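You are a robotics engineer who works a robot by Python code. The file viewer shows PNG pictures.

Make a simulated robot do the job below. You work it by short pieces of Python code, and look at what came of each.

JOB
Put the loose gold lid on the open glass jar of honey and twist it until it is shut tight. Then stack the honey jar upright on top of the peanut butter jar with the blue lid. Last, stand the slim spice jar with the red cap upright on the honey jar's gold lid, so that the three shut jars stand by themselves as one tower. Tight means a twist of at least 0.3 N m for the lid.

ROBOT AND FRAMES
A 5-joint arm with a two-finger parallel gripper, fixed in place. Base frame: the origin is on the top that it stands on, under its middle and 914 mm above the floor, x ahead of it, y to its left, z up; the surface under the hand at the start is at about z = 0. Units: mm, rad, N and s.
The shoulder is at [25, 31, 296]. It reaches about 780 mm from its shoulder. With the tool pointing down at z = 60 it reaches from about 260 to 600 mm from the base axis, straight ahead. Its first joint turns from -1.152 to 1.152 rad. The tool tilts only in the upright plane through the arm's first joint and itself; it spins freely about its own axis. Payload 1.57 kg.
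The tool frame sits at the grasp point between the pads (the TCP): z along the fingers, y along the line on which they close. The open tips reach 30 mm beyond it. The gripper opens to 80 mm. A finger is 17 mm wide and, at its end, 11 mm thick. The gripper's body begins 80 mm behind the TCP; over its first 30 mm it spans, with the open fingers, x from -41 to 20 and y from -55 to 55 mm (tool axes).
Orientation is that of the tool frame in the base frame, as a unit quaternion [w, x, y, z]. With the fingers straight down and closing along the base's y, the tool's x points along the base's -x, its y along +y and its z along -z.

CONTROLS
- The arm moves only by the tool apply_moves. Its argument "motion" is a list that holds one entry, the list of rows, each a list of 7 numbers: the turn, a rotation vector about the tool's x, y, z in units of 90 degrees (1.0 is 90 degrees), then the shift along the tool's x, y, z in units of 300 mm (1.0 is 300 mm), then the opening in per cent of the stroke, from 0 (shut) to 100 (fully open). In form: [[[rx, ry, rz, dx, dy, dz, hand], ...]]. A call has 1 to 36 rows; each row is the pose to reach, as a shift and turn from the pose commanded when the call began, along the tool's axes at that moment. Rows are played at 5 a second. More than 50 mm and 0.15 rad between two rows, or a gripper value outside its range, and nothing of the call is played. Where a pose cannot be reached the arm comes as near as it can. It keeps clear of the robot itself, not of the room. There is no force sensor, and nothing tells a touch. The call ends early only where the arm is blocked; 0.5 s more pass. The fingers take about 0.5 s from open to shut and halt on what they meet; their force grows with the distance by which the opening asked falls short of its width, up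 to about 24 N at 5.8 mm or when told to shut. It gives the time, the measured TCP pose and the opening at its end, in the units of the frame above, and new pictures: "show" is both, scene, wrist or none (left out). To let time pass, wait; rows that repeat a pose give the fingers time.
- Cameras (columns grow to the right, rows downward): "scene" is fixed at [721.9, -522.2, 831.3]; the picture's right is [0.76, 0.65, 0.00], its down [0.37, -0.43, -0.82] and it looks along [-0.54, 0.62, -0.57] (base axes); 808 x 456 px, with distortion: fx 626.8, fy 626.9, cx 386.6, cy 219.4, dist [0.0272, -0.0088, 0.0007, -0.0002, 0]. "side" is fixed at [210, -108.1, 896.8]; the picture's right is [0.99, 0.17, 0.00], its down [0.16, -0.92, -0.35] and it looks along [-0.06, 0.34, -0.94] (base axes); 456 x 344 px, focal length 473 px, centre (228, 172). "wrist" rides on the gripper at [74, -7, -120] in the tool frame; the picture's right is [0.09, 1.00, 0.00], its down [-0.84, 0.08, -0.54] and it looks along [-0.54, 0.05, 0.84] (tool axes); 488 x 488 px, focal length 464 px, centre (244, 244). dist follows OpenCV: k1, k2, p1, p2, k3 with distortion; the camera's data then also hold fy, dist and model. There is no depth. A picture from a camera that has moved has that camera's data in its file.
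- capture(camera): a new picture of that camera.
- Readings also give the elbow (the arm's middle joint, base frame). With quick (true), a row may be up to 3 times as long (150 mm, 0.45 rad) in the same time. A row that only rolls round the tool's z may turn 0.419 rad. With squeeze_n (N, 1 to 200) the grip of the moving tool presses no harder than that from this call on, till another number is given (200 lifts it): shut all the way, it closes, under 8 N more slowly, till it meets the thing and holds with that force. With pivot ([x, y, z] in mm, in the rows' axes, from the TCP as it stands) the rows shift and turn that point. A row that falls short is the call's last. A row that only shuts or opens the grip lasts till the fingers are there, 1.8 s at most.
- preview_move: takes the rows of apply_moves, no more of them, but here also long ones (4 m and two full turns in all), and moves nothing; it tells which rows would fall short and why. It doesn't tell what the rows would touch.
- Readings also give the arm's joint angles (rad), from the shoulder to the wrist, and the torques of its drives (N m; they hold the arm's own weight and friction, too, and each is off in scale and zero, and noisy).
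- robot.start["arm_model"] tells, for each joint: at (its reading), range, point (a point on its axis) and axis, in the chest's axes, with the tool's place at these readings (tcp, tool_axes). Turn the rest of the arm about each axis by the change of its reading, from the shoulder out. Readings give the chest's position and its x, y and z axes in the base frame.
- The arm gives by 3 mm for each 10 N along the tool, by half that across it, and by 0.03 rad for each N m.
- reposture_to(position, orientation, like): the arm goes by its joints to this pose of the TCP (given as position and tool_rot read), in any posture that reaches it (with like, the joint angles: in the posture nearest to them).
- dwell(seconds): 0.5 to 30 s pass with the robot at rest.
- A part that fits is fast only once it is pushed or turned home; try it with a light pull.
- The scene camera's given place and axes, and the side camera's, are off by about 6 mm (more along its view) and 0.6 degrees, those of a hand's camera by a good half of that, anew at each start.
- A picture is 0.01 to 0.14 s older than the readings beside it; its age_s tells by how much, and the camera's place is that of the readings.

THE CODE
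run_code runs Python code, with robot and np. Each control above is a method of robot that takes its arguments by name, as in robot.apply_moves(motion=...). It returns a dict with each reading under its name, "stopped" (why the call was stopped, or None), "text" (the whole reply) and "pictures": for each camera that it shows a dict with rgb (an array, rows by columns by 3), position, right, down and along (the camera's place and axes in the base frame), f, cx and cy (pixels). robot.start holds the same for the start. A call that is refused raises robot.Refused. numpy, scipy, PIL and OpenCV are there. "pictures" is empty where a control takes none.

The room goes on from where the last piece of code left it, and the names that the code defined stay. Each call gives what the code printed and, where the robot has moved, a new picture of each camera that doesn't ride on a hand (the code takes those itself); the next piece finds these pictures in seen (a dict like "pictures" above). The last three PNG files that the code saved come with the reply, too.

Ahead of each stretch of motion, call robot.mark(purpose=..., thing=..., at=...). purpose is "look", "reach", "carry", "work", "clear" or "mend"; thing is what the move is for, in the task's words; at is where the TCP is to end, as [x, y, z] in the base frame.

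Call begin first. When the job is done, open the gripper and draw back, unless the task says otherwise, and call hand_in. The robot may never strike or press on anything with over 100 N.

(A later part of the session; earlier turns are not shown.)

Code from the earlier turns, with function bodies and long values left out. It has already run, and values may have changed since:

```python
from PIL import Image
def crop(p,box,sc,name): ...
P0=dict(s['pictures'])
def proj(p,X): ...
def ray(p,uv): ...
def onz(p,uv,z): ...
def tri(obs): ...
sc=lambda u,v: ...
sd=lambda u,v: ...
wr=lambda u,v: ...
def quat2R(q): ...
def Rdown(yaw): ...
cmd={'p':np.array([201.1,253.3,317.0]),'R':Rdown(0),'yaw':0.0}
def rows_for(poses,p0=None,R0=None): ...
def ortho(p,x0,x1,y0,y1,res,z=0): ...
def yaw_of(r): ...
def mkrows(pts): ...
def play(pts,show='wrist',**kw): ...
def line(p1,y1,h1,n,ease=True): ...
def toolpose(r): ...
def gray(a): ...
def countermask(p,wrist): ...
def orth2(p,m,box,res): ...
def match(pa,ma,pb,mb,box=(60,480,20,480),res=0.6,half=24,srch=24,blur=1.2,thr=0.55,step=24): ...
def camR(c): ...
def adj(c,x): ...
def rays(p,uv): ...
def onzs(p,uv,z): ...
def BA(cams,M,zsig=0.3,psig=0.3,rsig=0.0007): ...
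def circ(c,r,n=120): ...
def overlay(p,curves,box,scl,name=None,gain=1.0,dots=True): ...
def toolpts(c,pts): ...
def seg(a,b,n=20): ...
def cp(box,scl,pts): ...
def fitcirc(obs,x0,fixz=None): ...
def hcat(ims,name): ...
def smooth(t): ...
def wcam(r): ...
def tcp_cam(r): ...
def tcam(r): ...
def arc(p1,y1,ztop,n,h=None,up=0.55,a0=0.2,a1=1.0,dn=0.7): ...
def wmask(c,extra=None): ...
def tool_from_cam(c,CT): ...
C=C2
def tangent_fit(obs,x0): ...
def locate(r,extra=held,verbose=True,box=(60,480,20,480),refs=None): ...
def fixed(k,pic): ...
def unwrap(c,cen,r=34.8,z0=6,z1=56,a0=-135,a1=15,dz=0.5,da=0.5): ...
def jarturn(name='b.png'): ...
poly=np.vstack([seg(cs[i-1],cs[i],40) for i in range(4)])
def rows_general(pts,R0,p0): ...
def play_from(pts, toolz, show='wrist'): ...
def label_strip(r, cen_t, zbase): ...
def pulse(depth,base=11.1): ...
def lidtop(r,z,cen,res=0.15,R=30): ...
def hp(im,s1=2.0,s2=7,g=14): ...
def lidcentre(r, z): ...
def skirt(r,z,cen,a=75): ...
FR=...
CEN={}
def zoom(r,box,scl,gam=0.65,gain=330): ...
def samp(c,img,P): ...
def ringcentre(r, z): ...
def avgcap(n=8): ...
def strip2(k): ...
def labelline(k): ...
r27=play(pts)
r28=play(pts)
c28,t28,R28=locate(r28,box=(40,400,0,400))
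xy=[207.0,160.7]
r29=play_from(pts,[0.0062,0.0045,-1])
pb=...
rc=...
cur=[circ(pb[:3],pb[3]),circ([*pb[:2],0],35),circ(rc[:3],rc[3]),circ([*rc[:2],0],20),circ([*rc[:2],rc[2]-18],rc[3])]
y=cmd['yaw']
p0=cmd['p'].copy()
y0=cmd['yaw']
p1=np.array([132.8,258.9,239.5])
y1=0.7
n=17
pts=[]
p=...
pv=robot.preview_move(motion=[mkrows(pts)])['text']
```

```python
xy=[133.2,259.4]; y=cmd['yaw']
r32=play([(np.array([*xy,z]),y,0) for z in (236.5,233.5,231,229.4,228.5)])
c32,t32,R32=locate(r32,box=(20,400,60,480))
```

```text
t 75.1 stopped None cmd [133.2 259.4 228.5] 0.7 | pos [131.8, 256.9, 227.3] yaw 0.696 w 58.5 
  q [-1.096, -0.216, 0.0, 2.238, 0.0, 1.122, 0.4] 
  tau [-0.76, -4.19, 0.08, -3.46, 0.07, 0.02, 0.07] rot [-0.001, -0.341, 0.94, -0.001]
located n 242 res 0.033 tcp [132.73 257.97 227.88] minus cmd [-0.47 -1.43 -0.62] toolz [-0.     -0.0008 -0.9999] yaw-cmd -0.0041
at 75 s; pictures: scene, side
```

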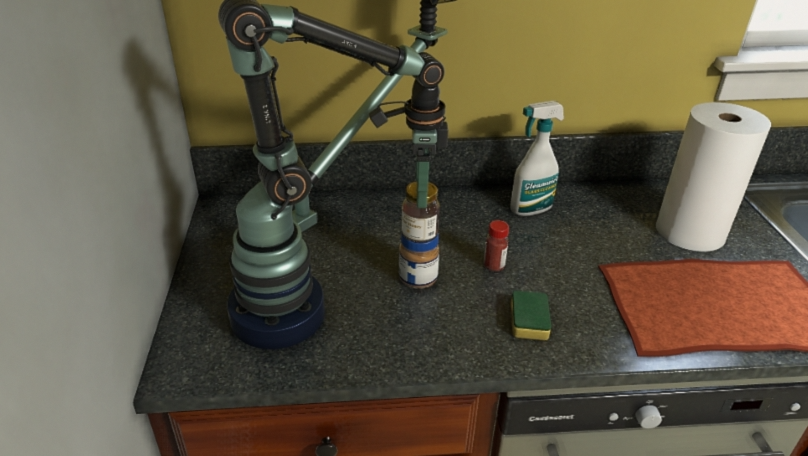

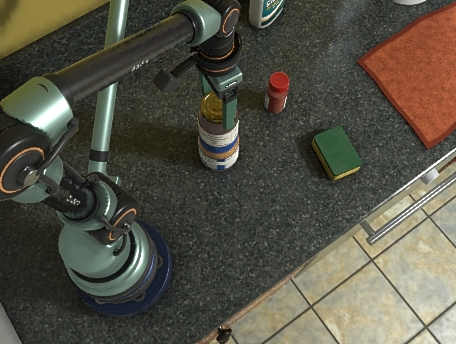

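```python
xy=[133.2,259.9]
r33=play([(np.array([*xy,z]),y,0) for z in (227.0,226.0)])
c33,t33,R33=locate(r33,box=(20,400,60,480))
```

```text
t 75.8 stopped None cmd [133.2 259.9 226. ] 0.7 | pos [131.8, 257.2, 227.2] yaw 0.696 w 58.5 
  q [-1.098, -0.215, 0.0, 2.236, 0.0, 1.122, 0.4] 
  tau [-0.03, -1.5, 0.05, -1.98, 0.04, -0.26, 0.01] rot [-0.001, -0.341, 0.94, -0.001]
located n 242 res 0.033 tcp [132.71 258.35 227.83] minus cmd [-0.49 -1.55  1.83] toolz [-0.0003 -0.0018 -1.    ] yaw-cmd -0.0045
at 76 s; pictures: scene, side
```

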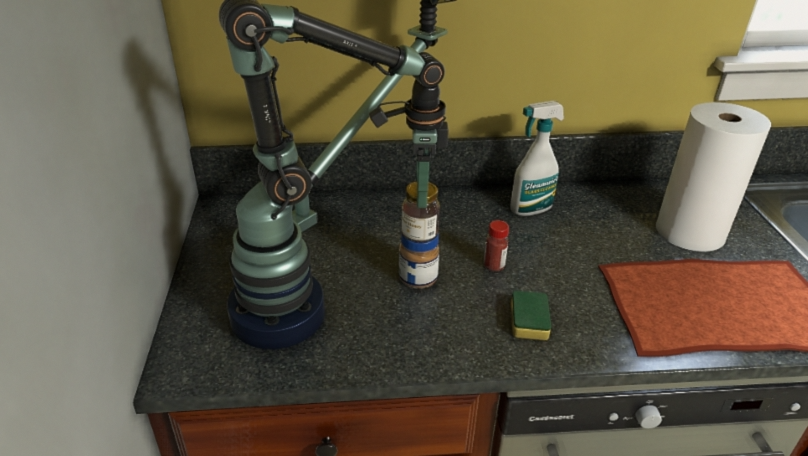

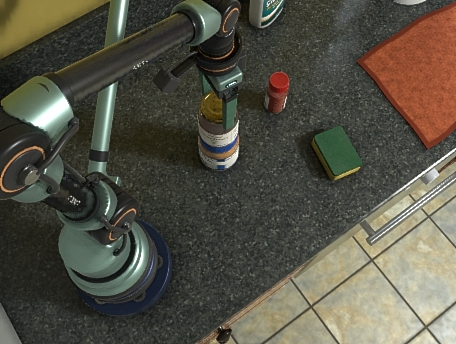

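```python
robot.mark(purpose='clear',thing='honey jar',at=[133,259,262])
y=cmd['yaw']; xy=[133.2,259.7]
pts=[(np.array([*xy,227.8]),y,0),(np.array([*xy,227.8]),y,90)]+[(np.array([*xy,z]),y,90) for z in (234,245,256,262)]
r34=play(pts)
c34,t34,R34=locate(r34,box=(20,400,60,480))
zl=t34[2]-210.4; cen=ringcentre(r34,zl); GL=t34+R34@np.array([cen[0],cen[1],zl]); print('gold lid on tower',GL,cen)
overlay(c34,[circ(GL,28.3),circ([*pb[:2],112],35)],(100,0,420,320),3,'a.png',1.4)
robot.mark(purpose='reach',thing='spice jar',at=[228,391,80])
p0=cmd['p'].copy(); y0=cmd['yaw']; p1=np.array([228.3,391.6,80.8]); y1=0.2
n=18; pts=[]
for i in range(1,n+1):
    t=i/n; a=smooth(t/0.62); z=p0[2]+4*np.sin(np.pi*min(t/0.4,1))+(p1[2]-p0[2])*smooth((t-0.27)/0.73)
    pts.append((np.array([*(p0[:2]+(p1[:2]-p0[:2])*a),z]),y0+(y1-y0)*a,90))
for p,yw,h in pts: print(np.round(p,1),round(yw,2),'tips',round(p[2]-31),'to tower',round(np.hypot(*(p[:2]-pb[:2]))),'to spice',round(np.hypot(*(p[:2]-rc[:2]))))
print(robot.preview_move(motion=[mkrows(pts)])['text'])
print('spray',onz(fixed('S',P0['scene']),[533,208],0))
```

```text
t 77.7 stopped None cmd [133.2 259.7 262. ] 0.7 | pos [133.5, 258.4, 260.3] yaw 0.704 w 72.4 
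  q [-1.096, -0.257, 0.0, 2.157, 0.0, 1.243, 0.391] 
  tau [-0.52, -4.0, 0.09, -2.45, 0.03, 0.09, 0.05] rot [-0.002, -0.345, 0.939, -0.001]
located n 242 res 0.034 tcp [133.19 258.78 260.91] minus cmd [-0.01 -0.92 -1.09] toolz [-0.0003 -0.0025 -1.    ] yaw-cmd 0.004
gold lid on tower [131.9967 257.2627 210.4025] [ 1.8 -0.3]
[135.4 262.7 263.7] 0.69 tips 233 to tower 5 to spice 158
[141.3 270.9 265.1] 0.66 tips 234 to tower 15 to spice 148
[150.1 283.2 265.9] 0.61 tips 235 to tower 30 to spice 133
[161.1 298.4 265.9] 0.55 tips 235 to tower 49 to spice 114
[173.4 315.4 265.2] 0.49 tips 234 to tower 70 to spice 93
[186.1 333.1 260.1] 0.42 tips 229 to tower 91 to spice 72
[198.5 350.3 249.5] 0.36 tips 218 to tower 113 to spice 50
[209.7 365.9 235.9] 0.3 tips 205 to tower 132 to spice 31
[219.  378.7 219.4] 0.25 tips 188 to tower 148 to spice 15
[225.4 387.6 200.5] 0.22 tips 170 to tower 159 to spice 4
[228.2 391.5 180.3] 0.2 tips 149 to tower 164 to spice 0
[228.3 391.6 159.6] 0.2 tips 129 to tower 164 to spice 1
[228.3 391.6 139.5] 0.2 tips 109 to tower 164 to spice 1
[228.3 391.6 121. ] 0.2 tips 90 to tower 164 to spice 1
[228.3 391.6 104.8] 0.2 tips 74 to tower 164 to spice 1
[228.3 391.6  92.1] 0.2 tips 61 to tower 164 to spice 1
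[228.3 391.6  83.8] 0.2 tips 53 to tower 164 to spice 1
[228.3 391.6  80.8] 0.2 tips 50 to tower 164 to spice 1
every row is in reach
spray [178.9633 634.6376   0.    ]
at 78 s; pictures: scene, side, a.png
```

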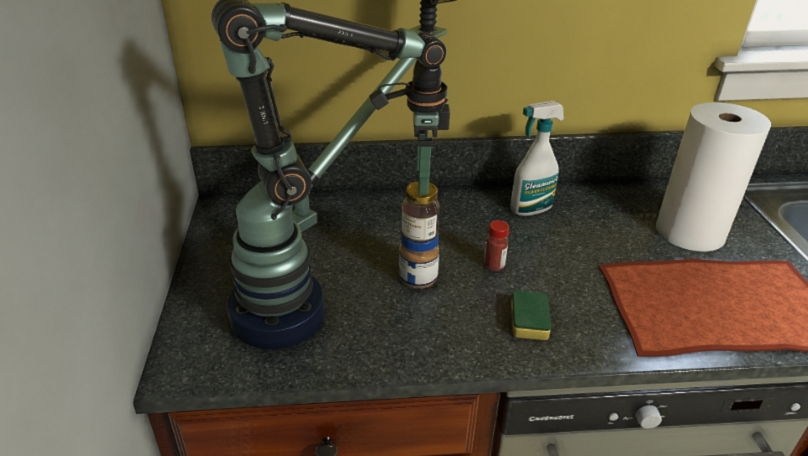

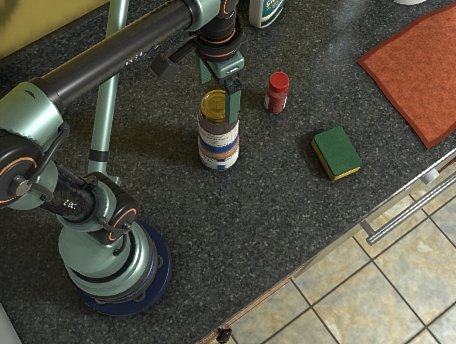

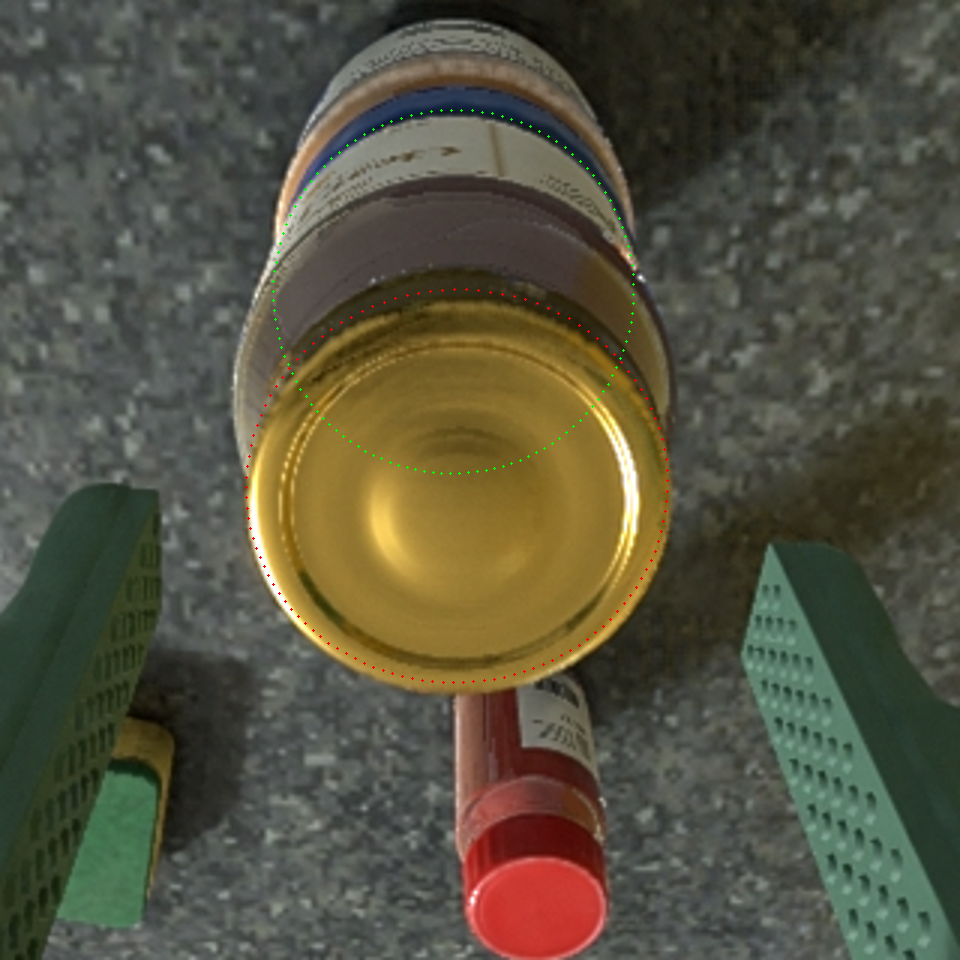

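```python
GL=np.array([133.0,258.3,212.0])
r35=play(pts)
c35,t35,R35=locate(r35,box=(60,420,200,560))
overlay(c35,[circ([*rc[:2],102.3],19),circ([*rc[:2],0],20)],(100,60,420,440),3,'a.png',1.4)
```

```text
t 81.7 stopped None cmd [228.3 391.6  80.8] 0.2 | pos [228.8, 391.1, 80.2] yaw 0.204 w 72.4 
  q [-1.044, 0.663, 0.0, 1.662, 0.0, 0.824, 0.84] 
  tau [0.07, -9.48, 0.08, -2.08, 0.01, -0.06, 0.02] rot [-0.001, -0.102, 0.995, -0.002]
located n 86 res 0.031 tcp [227.14 391.21  81.08] minus cmd [-1.16 -0.39  0.28] toolz [-0.0012 -0.0054 -1.    ] yaw-cmd 0.0023
at 82 s; pictures: scene, side, a.png
```

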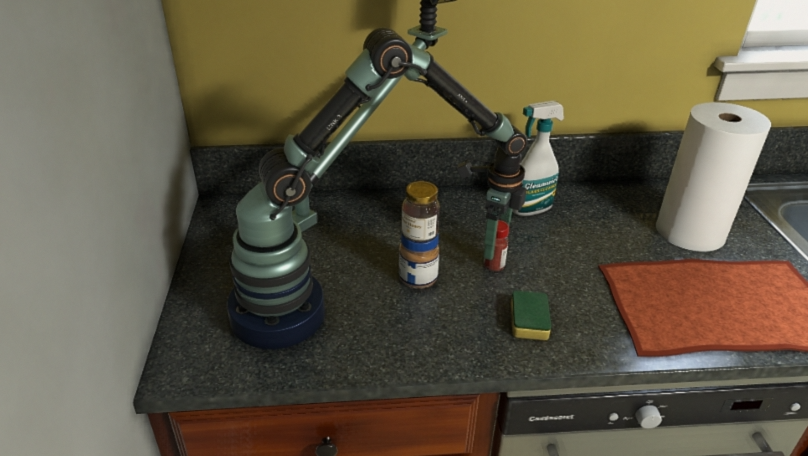

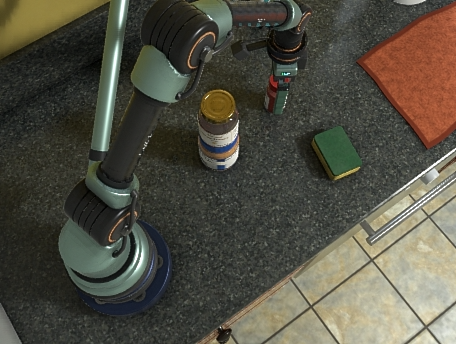

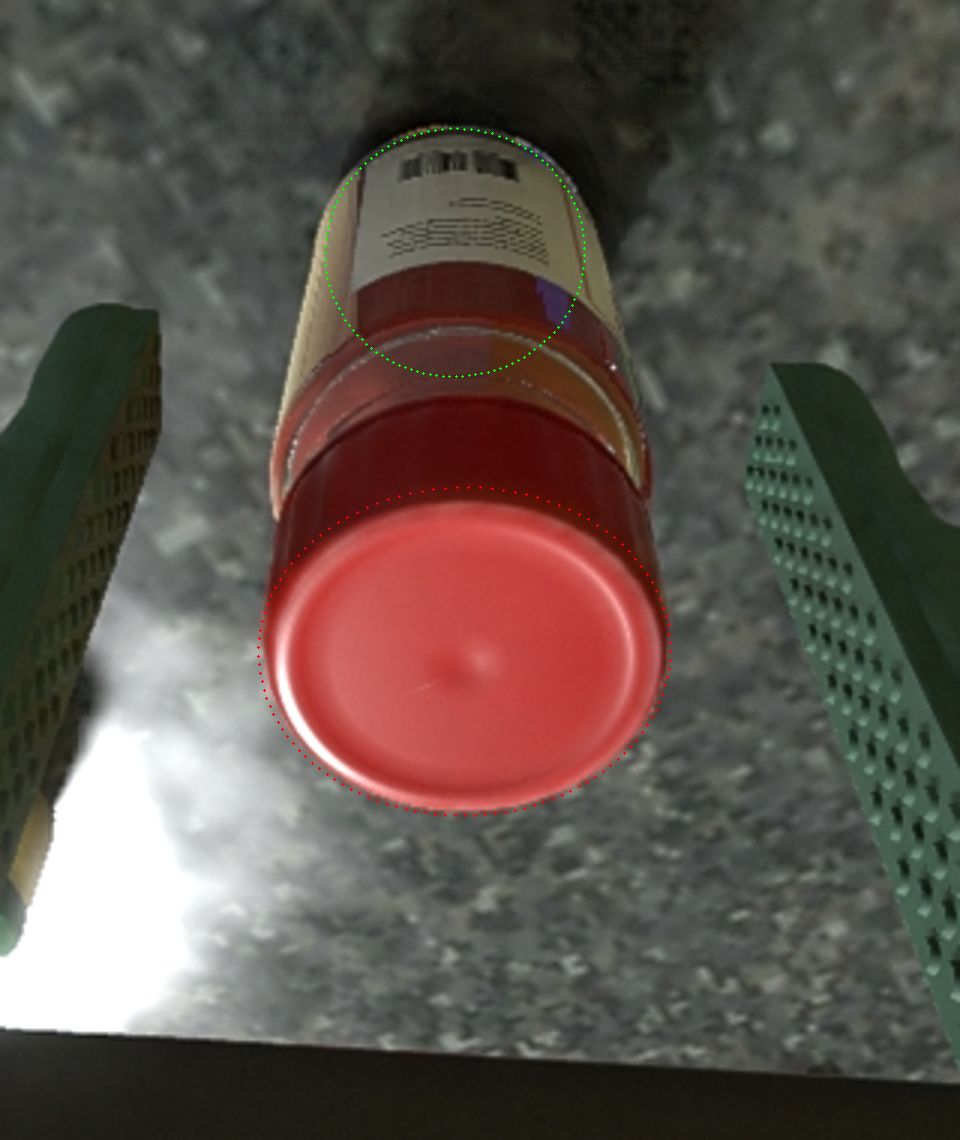

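```python
y=cmd['yaw']; p=cmd['p']+np.array([1.0,0.0,0])
r36=play([(p,y,66),(p,y,0)],squeeze_n=15)
c36,t36,R36=locate(r36,box=(60,420,200,560))
robot.mark(purpose='carry',thing='spice jar',at=[133,258,293])
p0=cmd['p'].copy(); y0=cmd['yaw']; p1=np.array([133.6,259.2,303.0]); y1=0.45
n=21; pts=[]
for i in range(1,n+1):
    t=i/n; z=p0[2]+(320-p0[2])*smooth(t/0.6)+(p1[2]-320)*smooth((t-0.74)/0.26)
    a=smooth((t-0.33)/0.58)
    pts.append((np.array([*(p0[:2]+(p1[:2]-p0[:2])*a),z]),y0+(y1-y0)*a,0))
for p,yw,h in pts: print(np.round(p,1),round(yw,2),'base',round(p[2]-81.5,1),'gap',round(np.hypot(*(p[:2]-pb[:2]))-60,1))
pv=robot.preview_move(motion=[mkrows(pts)])['text']; print(pv)
if pv.startswith('every') and 35<r36['gripper_width']<48:
    r37=play(pts)
    c37,t37,R37=locate(r37,box=(20,460,60,520))
    base=t37+R37@np.array([0,0,t36[2]]); print('base',base)
    hcat([overlay(tcam(r36),[circ([0,0,t36[2]],20),circ([0,0,t36[2]-102.3],18.7)],(150,20,360,350),3,gain=1.4),
          overlay(c37,[circ([*GL[:2],210.4],28.3),circ(base,20),circ([*pb[:2],112],35)],(150,20,360,350),3,gain=1.4)],'a.png')
    crop(robot.capture(camera='scene')['pictures']['scene'],(370,100,480,300),5,'b.png')
```

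```text
t 83.2 stopped None cmd [229.3 391.6  80.8] 0.2 | pos [229.3, 390.7, 80.1] yaw 0.204 w 42.8 
  q [-1.042, 0.661, 0.0, 1.663, 0.0, 0.822, 0.838] 
  tau [0.07, -9.31, -0.07, -1.9, 0.03, 0.02, 0.02] rot [-0.001, -0.102, 0.995, -0.002]
located n 73 res 0.029 tcp [227.63 390.73  80.97] minus cmd [-1.67 -0.87  0.17] toolz [-0.0008 -0.0047 -1.    ] yaw-cmd 0.0025
[229.3 391.6  85.1] 0.2 base 3.6 gap 104.2
[229.3 391.6  97. ] 0.2 base 15.5 gap 104.2
[229.3 391.6 115. ] 0.2 base 33.5 gap 104.2
[229.3 391.6 137.8] 0.2 base 56.3 gap 104.2
[229.3 391.6 163.9] 0.2 base 82.4 gap 104.2
[229.3 391.6 191.9] 0.2 base 110.4 gap 104.2
[229.3 391.6 220.3] 0.2 base 138.8 gap 104.2
[227.2 388.7 247.6] 0.21 base 166.1 gap 100.6
[221.9 381.4 272.6] 0.22 base 191.1 gap 91.7
[214.1 370.6 293.6] 0.24 base 212.1 gap 78.3
[204.4 357.1 309.4] 0.27 base 227.9 gap 61.7
[193.4 341.9 318.4] 0.29 base 236.9 gap 42.8
[181.7 325.7 320. ] 0.32 base 238.5 gap 22.9
[170.  309.6 320. ] 0.35 base 238.5 gap 3.0
[158.9 294.3 320. ] 0.38 base 238.5 gap -15.9
[149.1 280.7 319.7] 0.41 base 238.2 gap -32.6
[141.2 269.7 317. ] 0.43 base 235.5 gap -46.1
[135.8 262.3 312.8] 0.44 base 231.3 gap -55.3
[133.6 259.2 308.2] 0.45 base 226.7 gap -58.9
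[133.6 259.2 304.5] 0.45 base 223.0 gap -59.0
[133.6 259.2 303. ] 0.45 base 221.5 gap -59.0
every row is in reach
t 87.8 stopped None cmd [133.6 259.2 303. ] 0.45 | pos [134.0, 259.3, 301.3] yaw 0.45 w 42.8 
  q [-1.094, -0.286, 0.0, 2.047, 0.0, 1.381, 0.644] 
  tau [-0.43, -4.44, -0.06, -2.73, 0.05, 0.03, 0.07] rot [0.0, -0.223, 0.975, 0.0]
located n 283 res 0.033 tcp [134.07 259.09 301.13] minus cmd [ 0.47 -0.11 -1.87] toolz [ 0.0009 -0.     -1.    ] yaw-cmd -0.0001
base [134.1428 259.0927 220.1597]
at 88 s; pictures: scene, side, a.png, b.png
```

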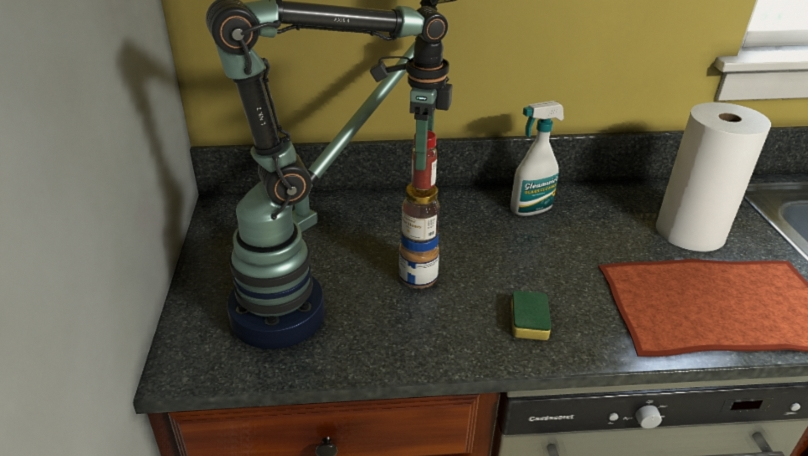

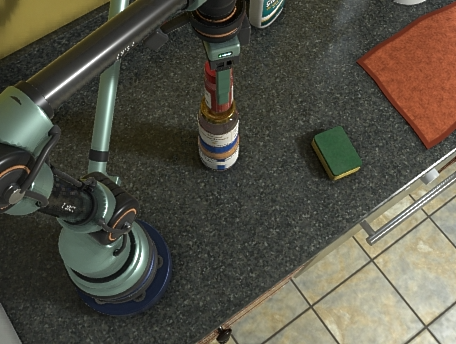

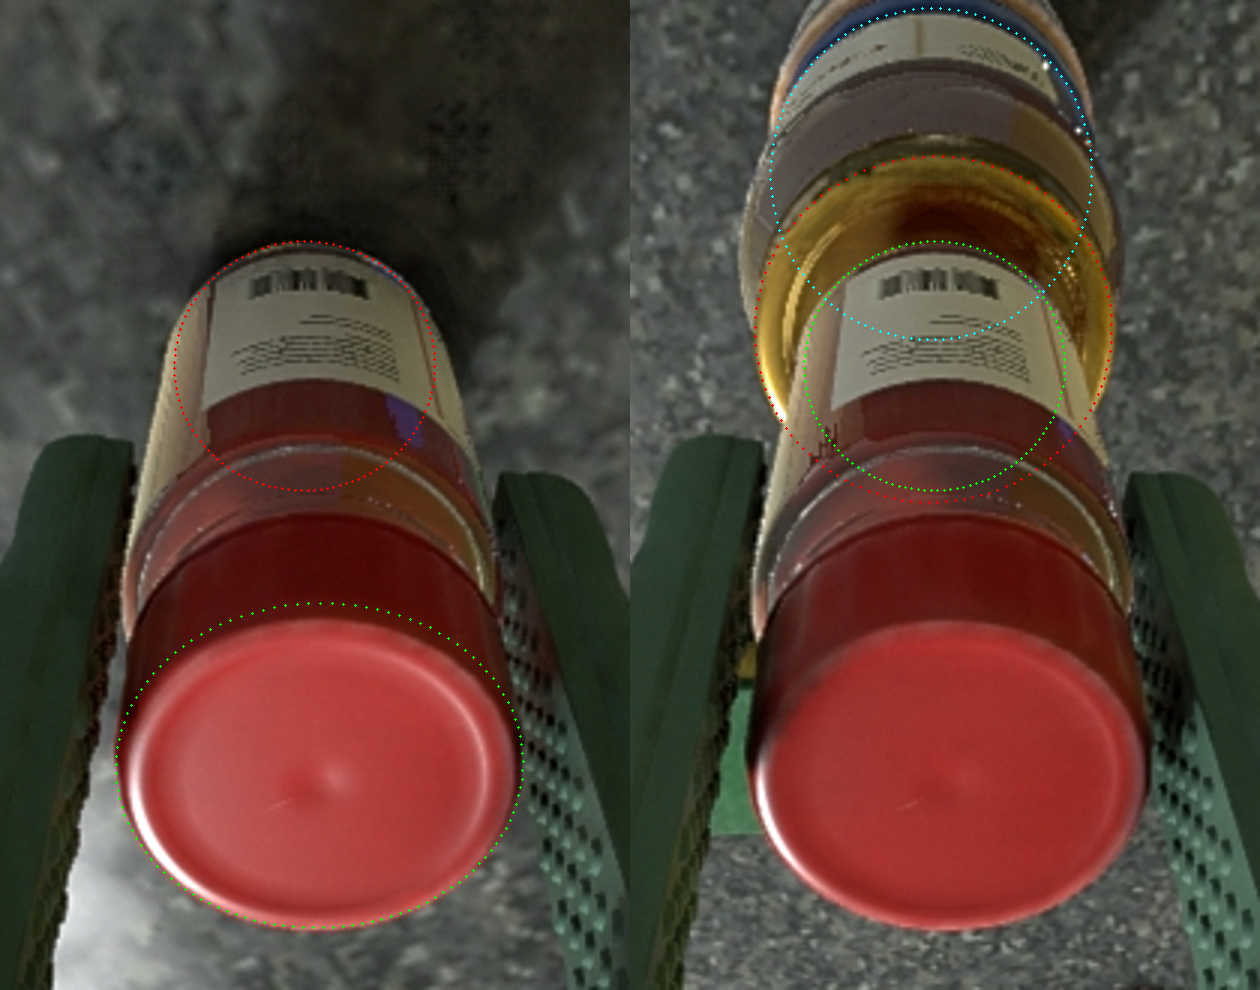

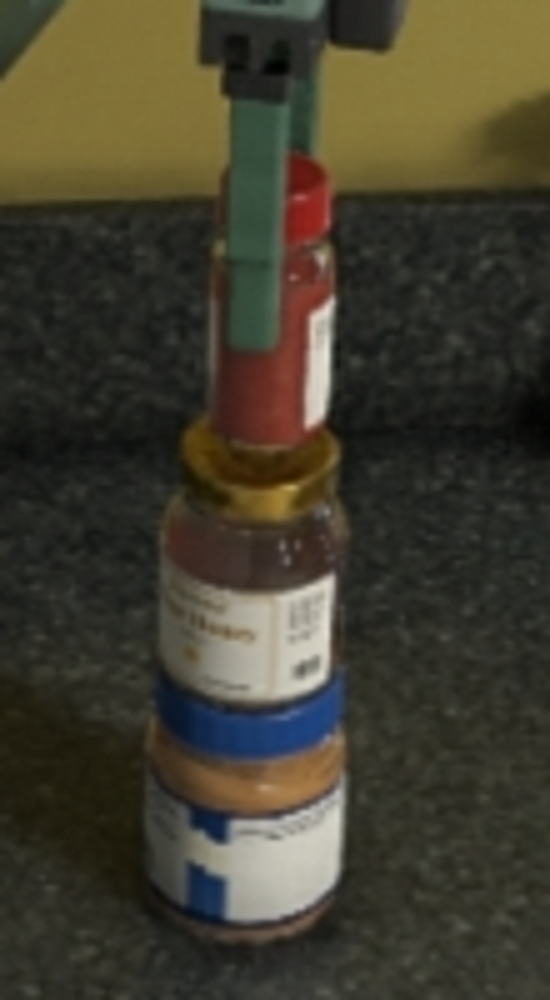

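```python
xy=[132.8,258.8]; y=cmd['yaw']
r38=play([(np.array([*xy,z]),y,0) for z in (300.5,298,296,294.5,293.4)])
c38,t38,R38=locate(r38,box=(20,460,60,520)); print('base z',t38[2]-t36[2])
crop(robot.capture(camera='scene')['pictures']['scene'],(385,120,460,240),8,'b.png')
```

```text
t 89.0 stopped None cmd [132.8 258.8 293.4] 0.45 | pos [132.7, 258.5, 293.0] yaw 0.45 w 42.8 
  q [-1.096, -0.286, 0.0, 2.075, 0.0, 1.353, 0.644] 
  tau [0.65, -3.69, 0.0, -2.53, 0.06, -0.06, 0.0] rot [0.0, -0.223, 0.975, 0.0]
located n 275 res 0.029 tcp [133.27 258.21 293.02] minus cmd [ 0.47 -0.59 -0.38] toolz [ 0.0008  0.0003 -1.    ] yaw-cmd -0.0002
base z 212.05307133173847
at 89 s; pictures: scene, side, b.png
```

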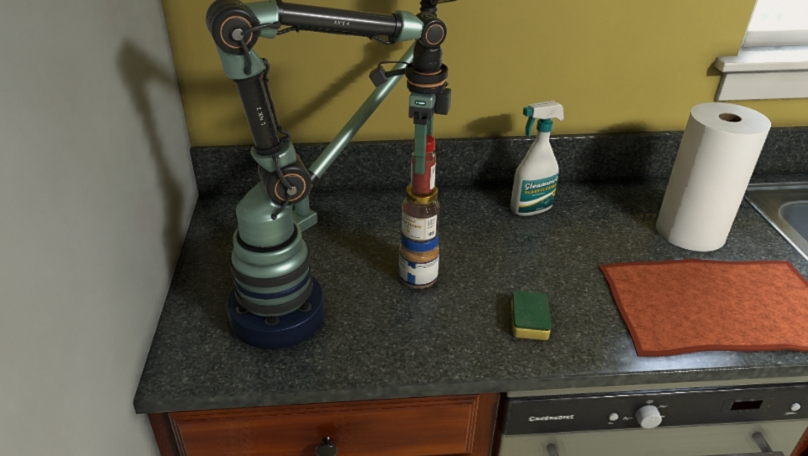

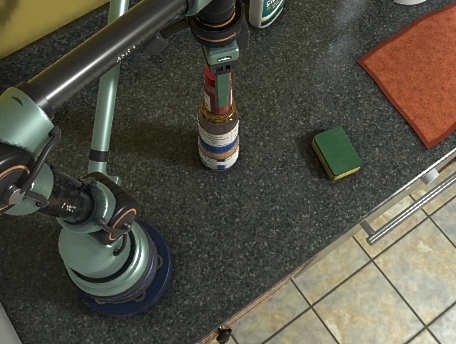

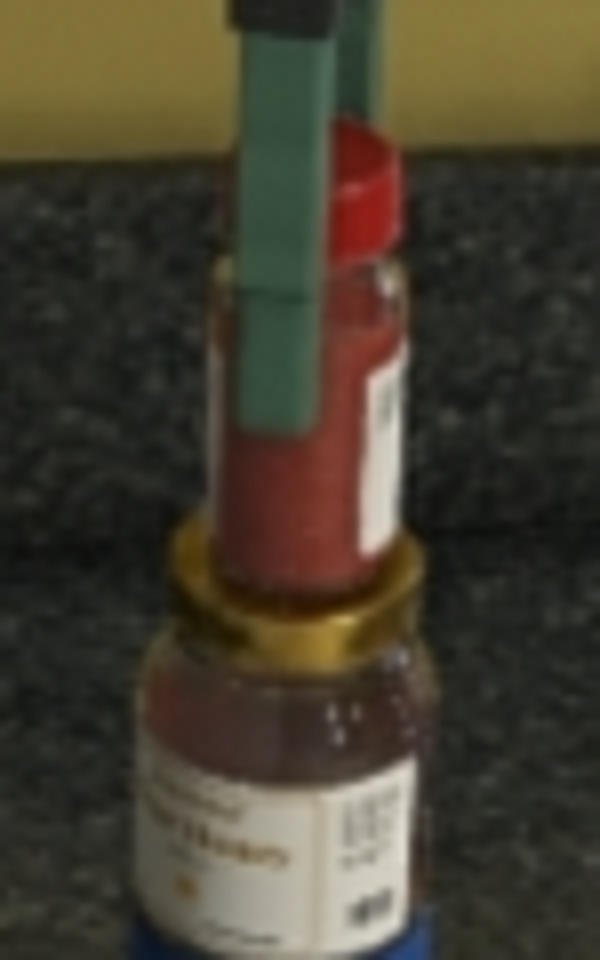

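```python
robot.mark(purpose='clear',thing='spice jar',at=[215,225,385])
y=cmd['yaw']; p=np.array([132.8,258.8,294.0])
pts=[(p,y,0),(p,y,100)]
for z,a in [(300,0),(313,0),(330,0),(348,0),(364,0.0),(376,0.06),(383,0.22),(385,0.45),(385,0.7),(385,0.9),(385,1)]:
    pts.append((np.array([p[0]+(215-p[0])*a,p[1]+(225-p[1])*a,z]),y,100))
pv=robot.preview_move(motion=[mkrows(pts)])['text']; print(pv)
if pv.startswith('every'):
    r39=play(pts)
    Sx=fixed('S',robot.capture(camera='scene')['pictures']['scene']); Dx=fixed('D',robot.capture(camera='side')['pictures']['side'])
    cur=[circ([133,258.3,315],19),circ([133,258.3,212],20),circ([133,258.3,210.4],28.3),circ([*pb[:2],112],35),circ([*pb[:2],0],35)]
    hcat([overlay(Sx,[],(380,120,465,300),6,gain=1.3),overlay(Sx,cur,(380,120,465,300),6,gain=1.3)],'a.png')
    hcat([overlay(Dx,cur+[poly],(180,40,380,200),6,gain=1.3)],'b.png')
```

```text
every row is in reach
t 92.4 stopped None cmd [215. 225. 385.] 0.45 | pos [214.2, 225.6, 383.5] yaw 0.45 w 79.9 
  q [-0.81, -0.202, 0.0, 1.7, 0.0, 1.644, 0.36] 
  tau [-0.33, -4.11, 0.03, -2.61, 0.04, -0.02, 0.05] rot [0.0, -0.223, 0.975, 0.0]
at 92 s; pictures: scene, side, a.png, b.png
```

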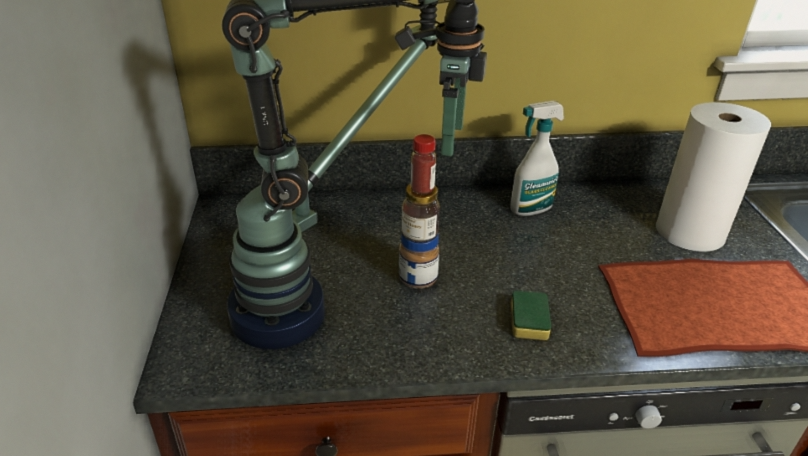

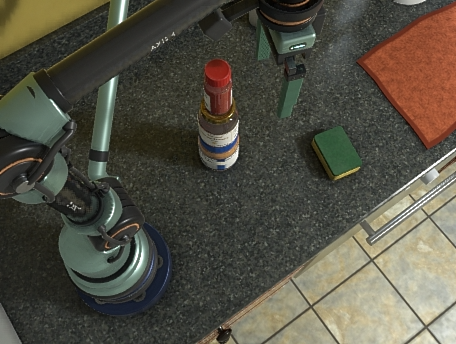

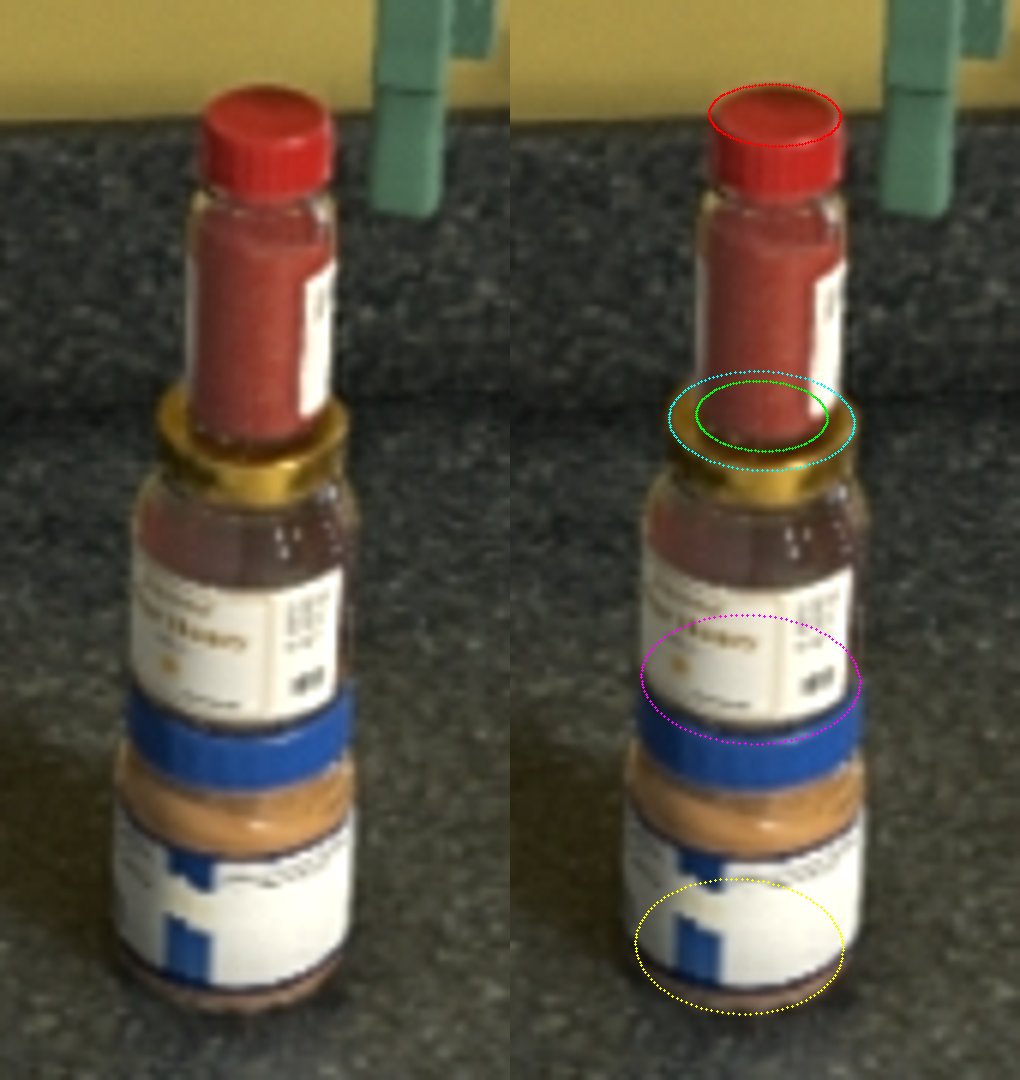

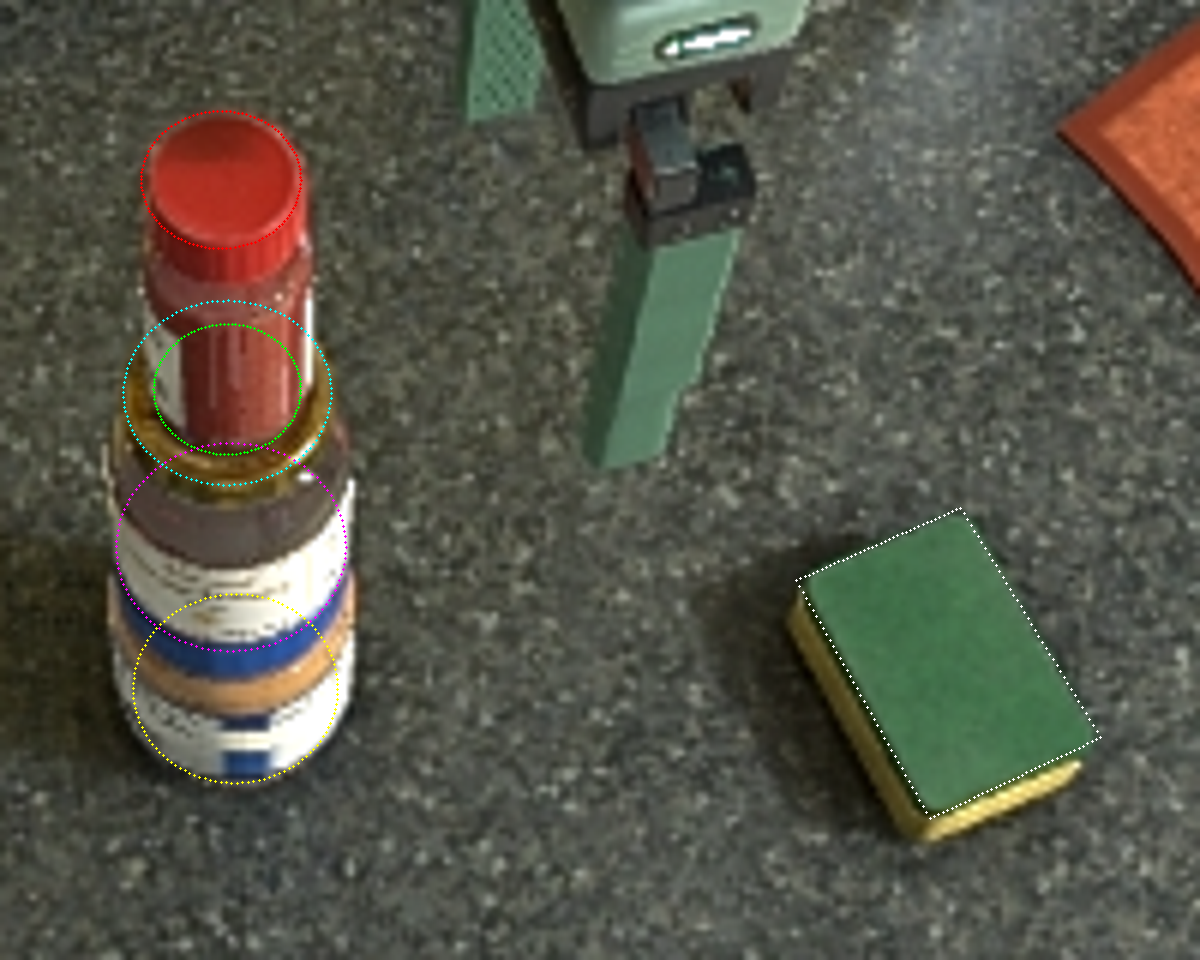

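Request:
hand_in()

```text
Handed in.
```

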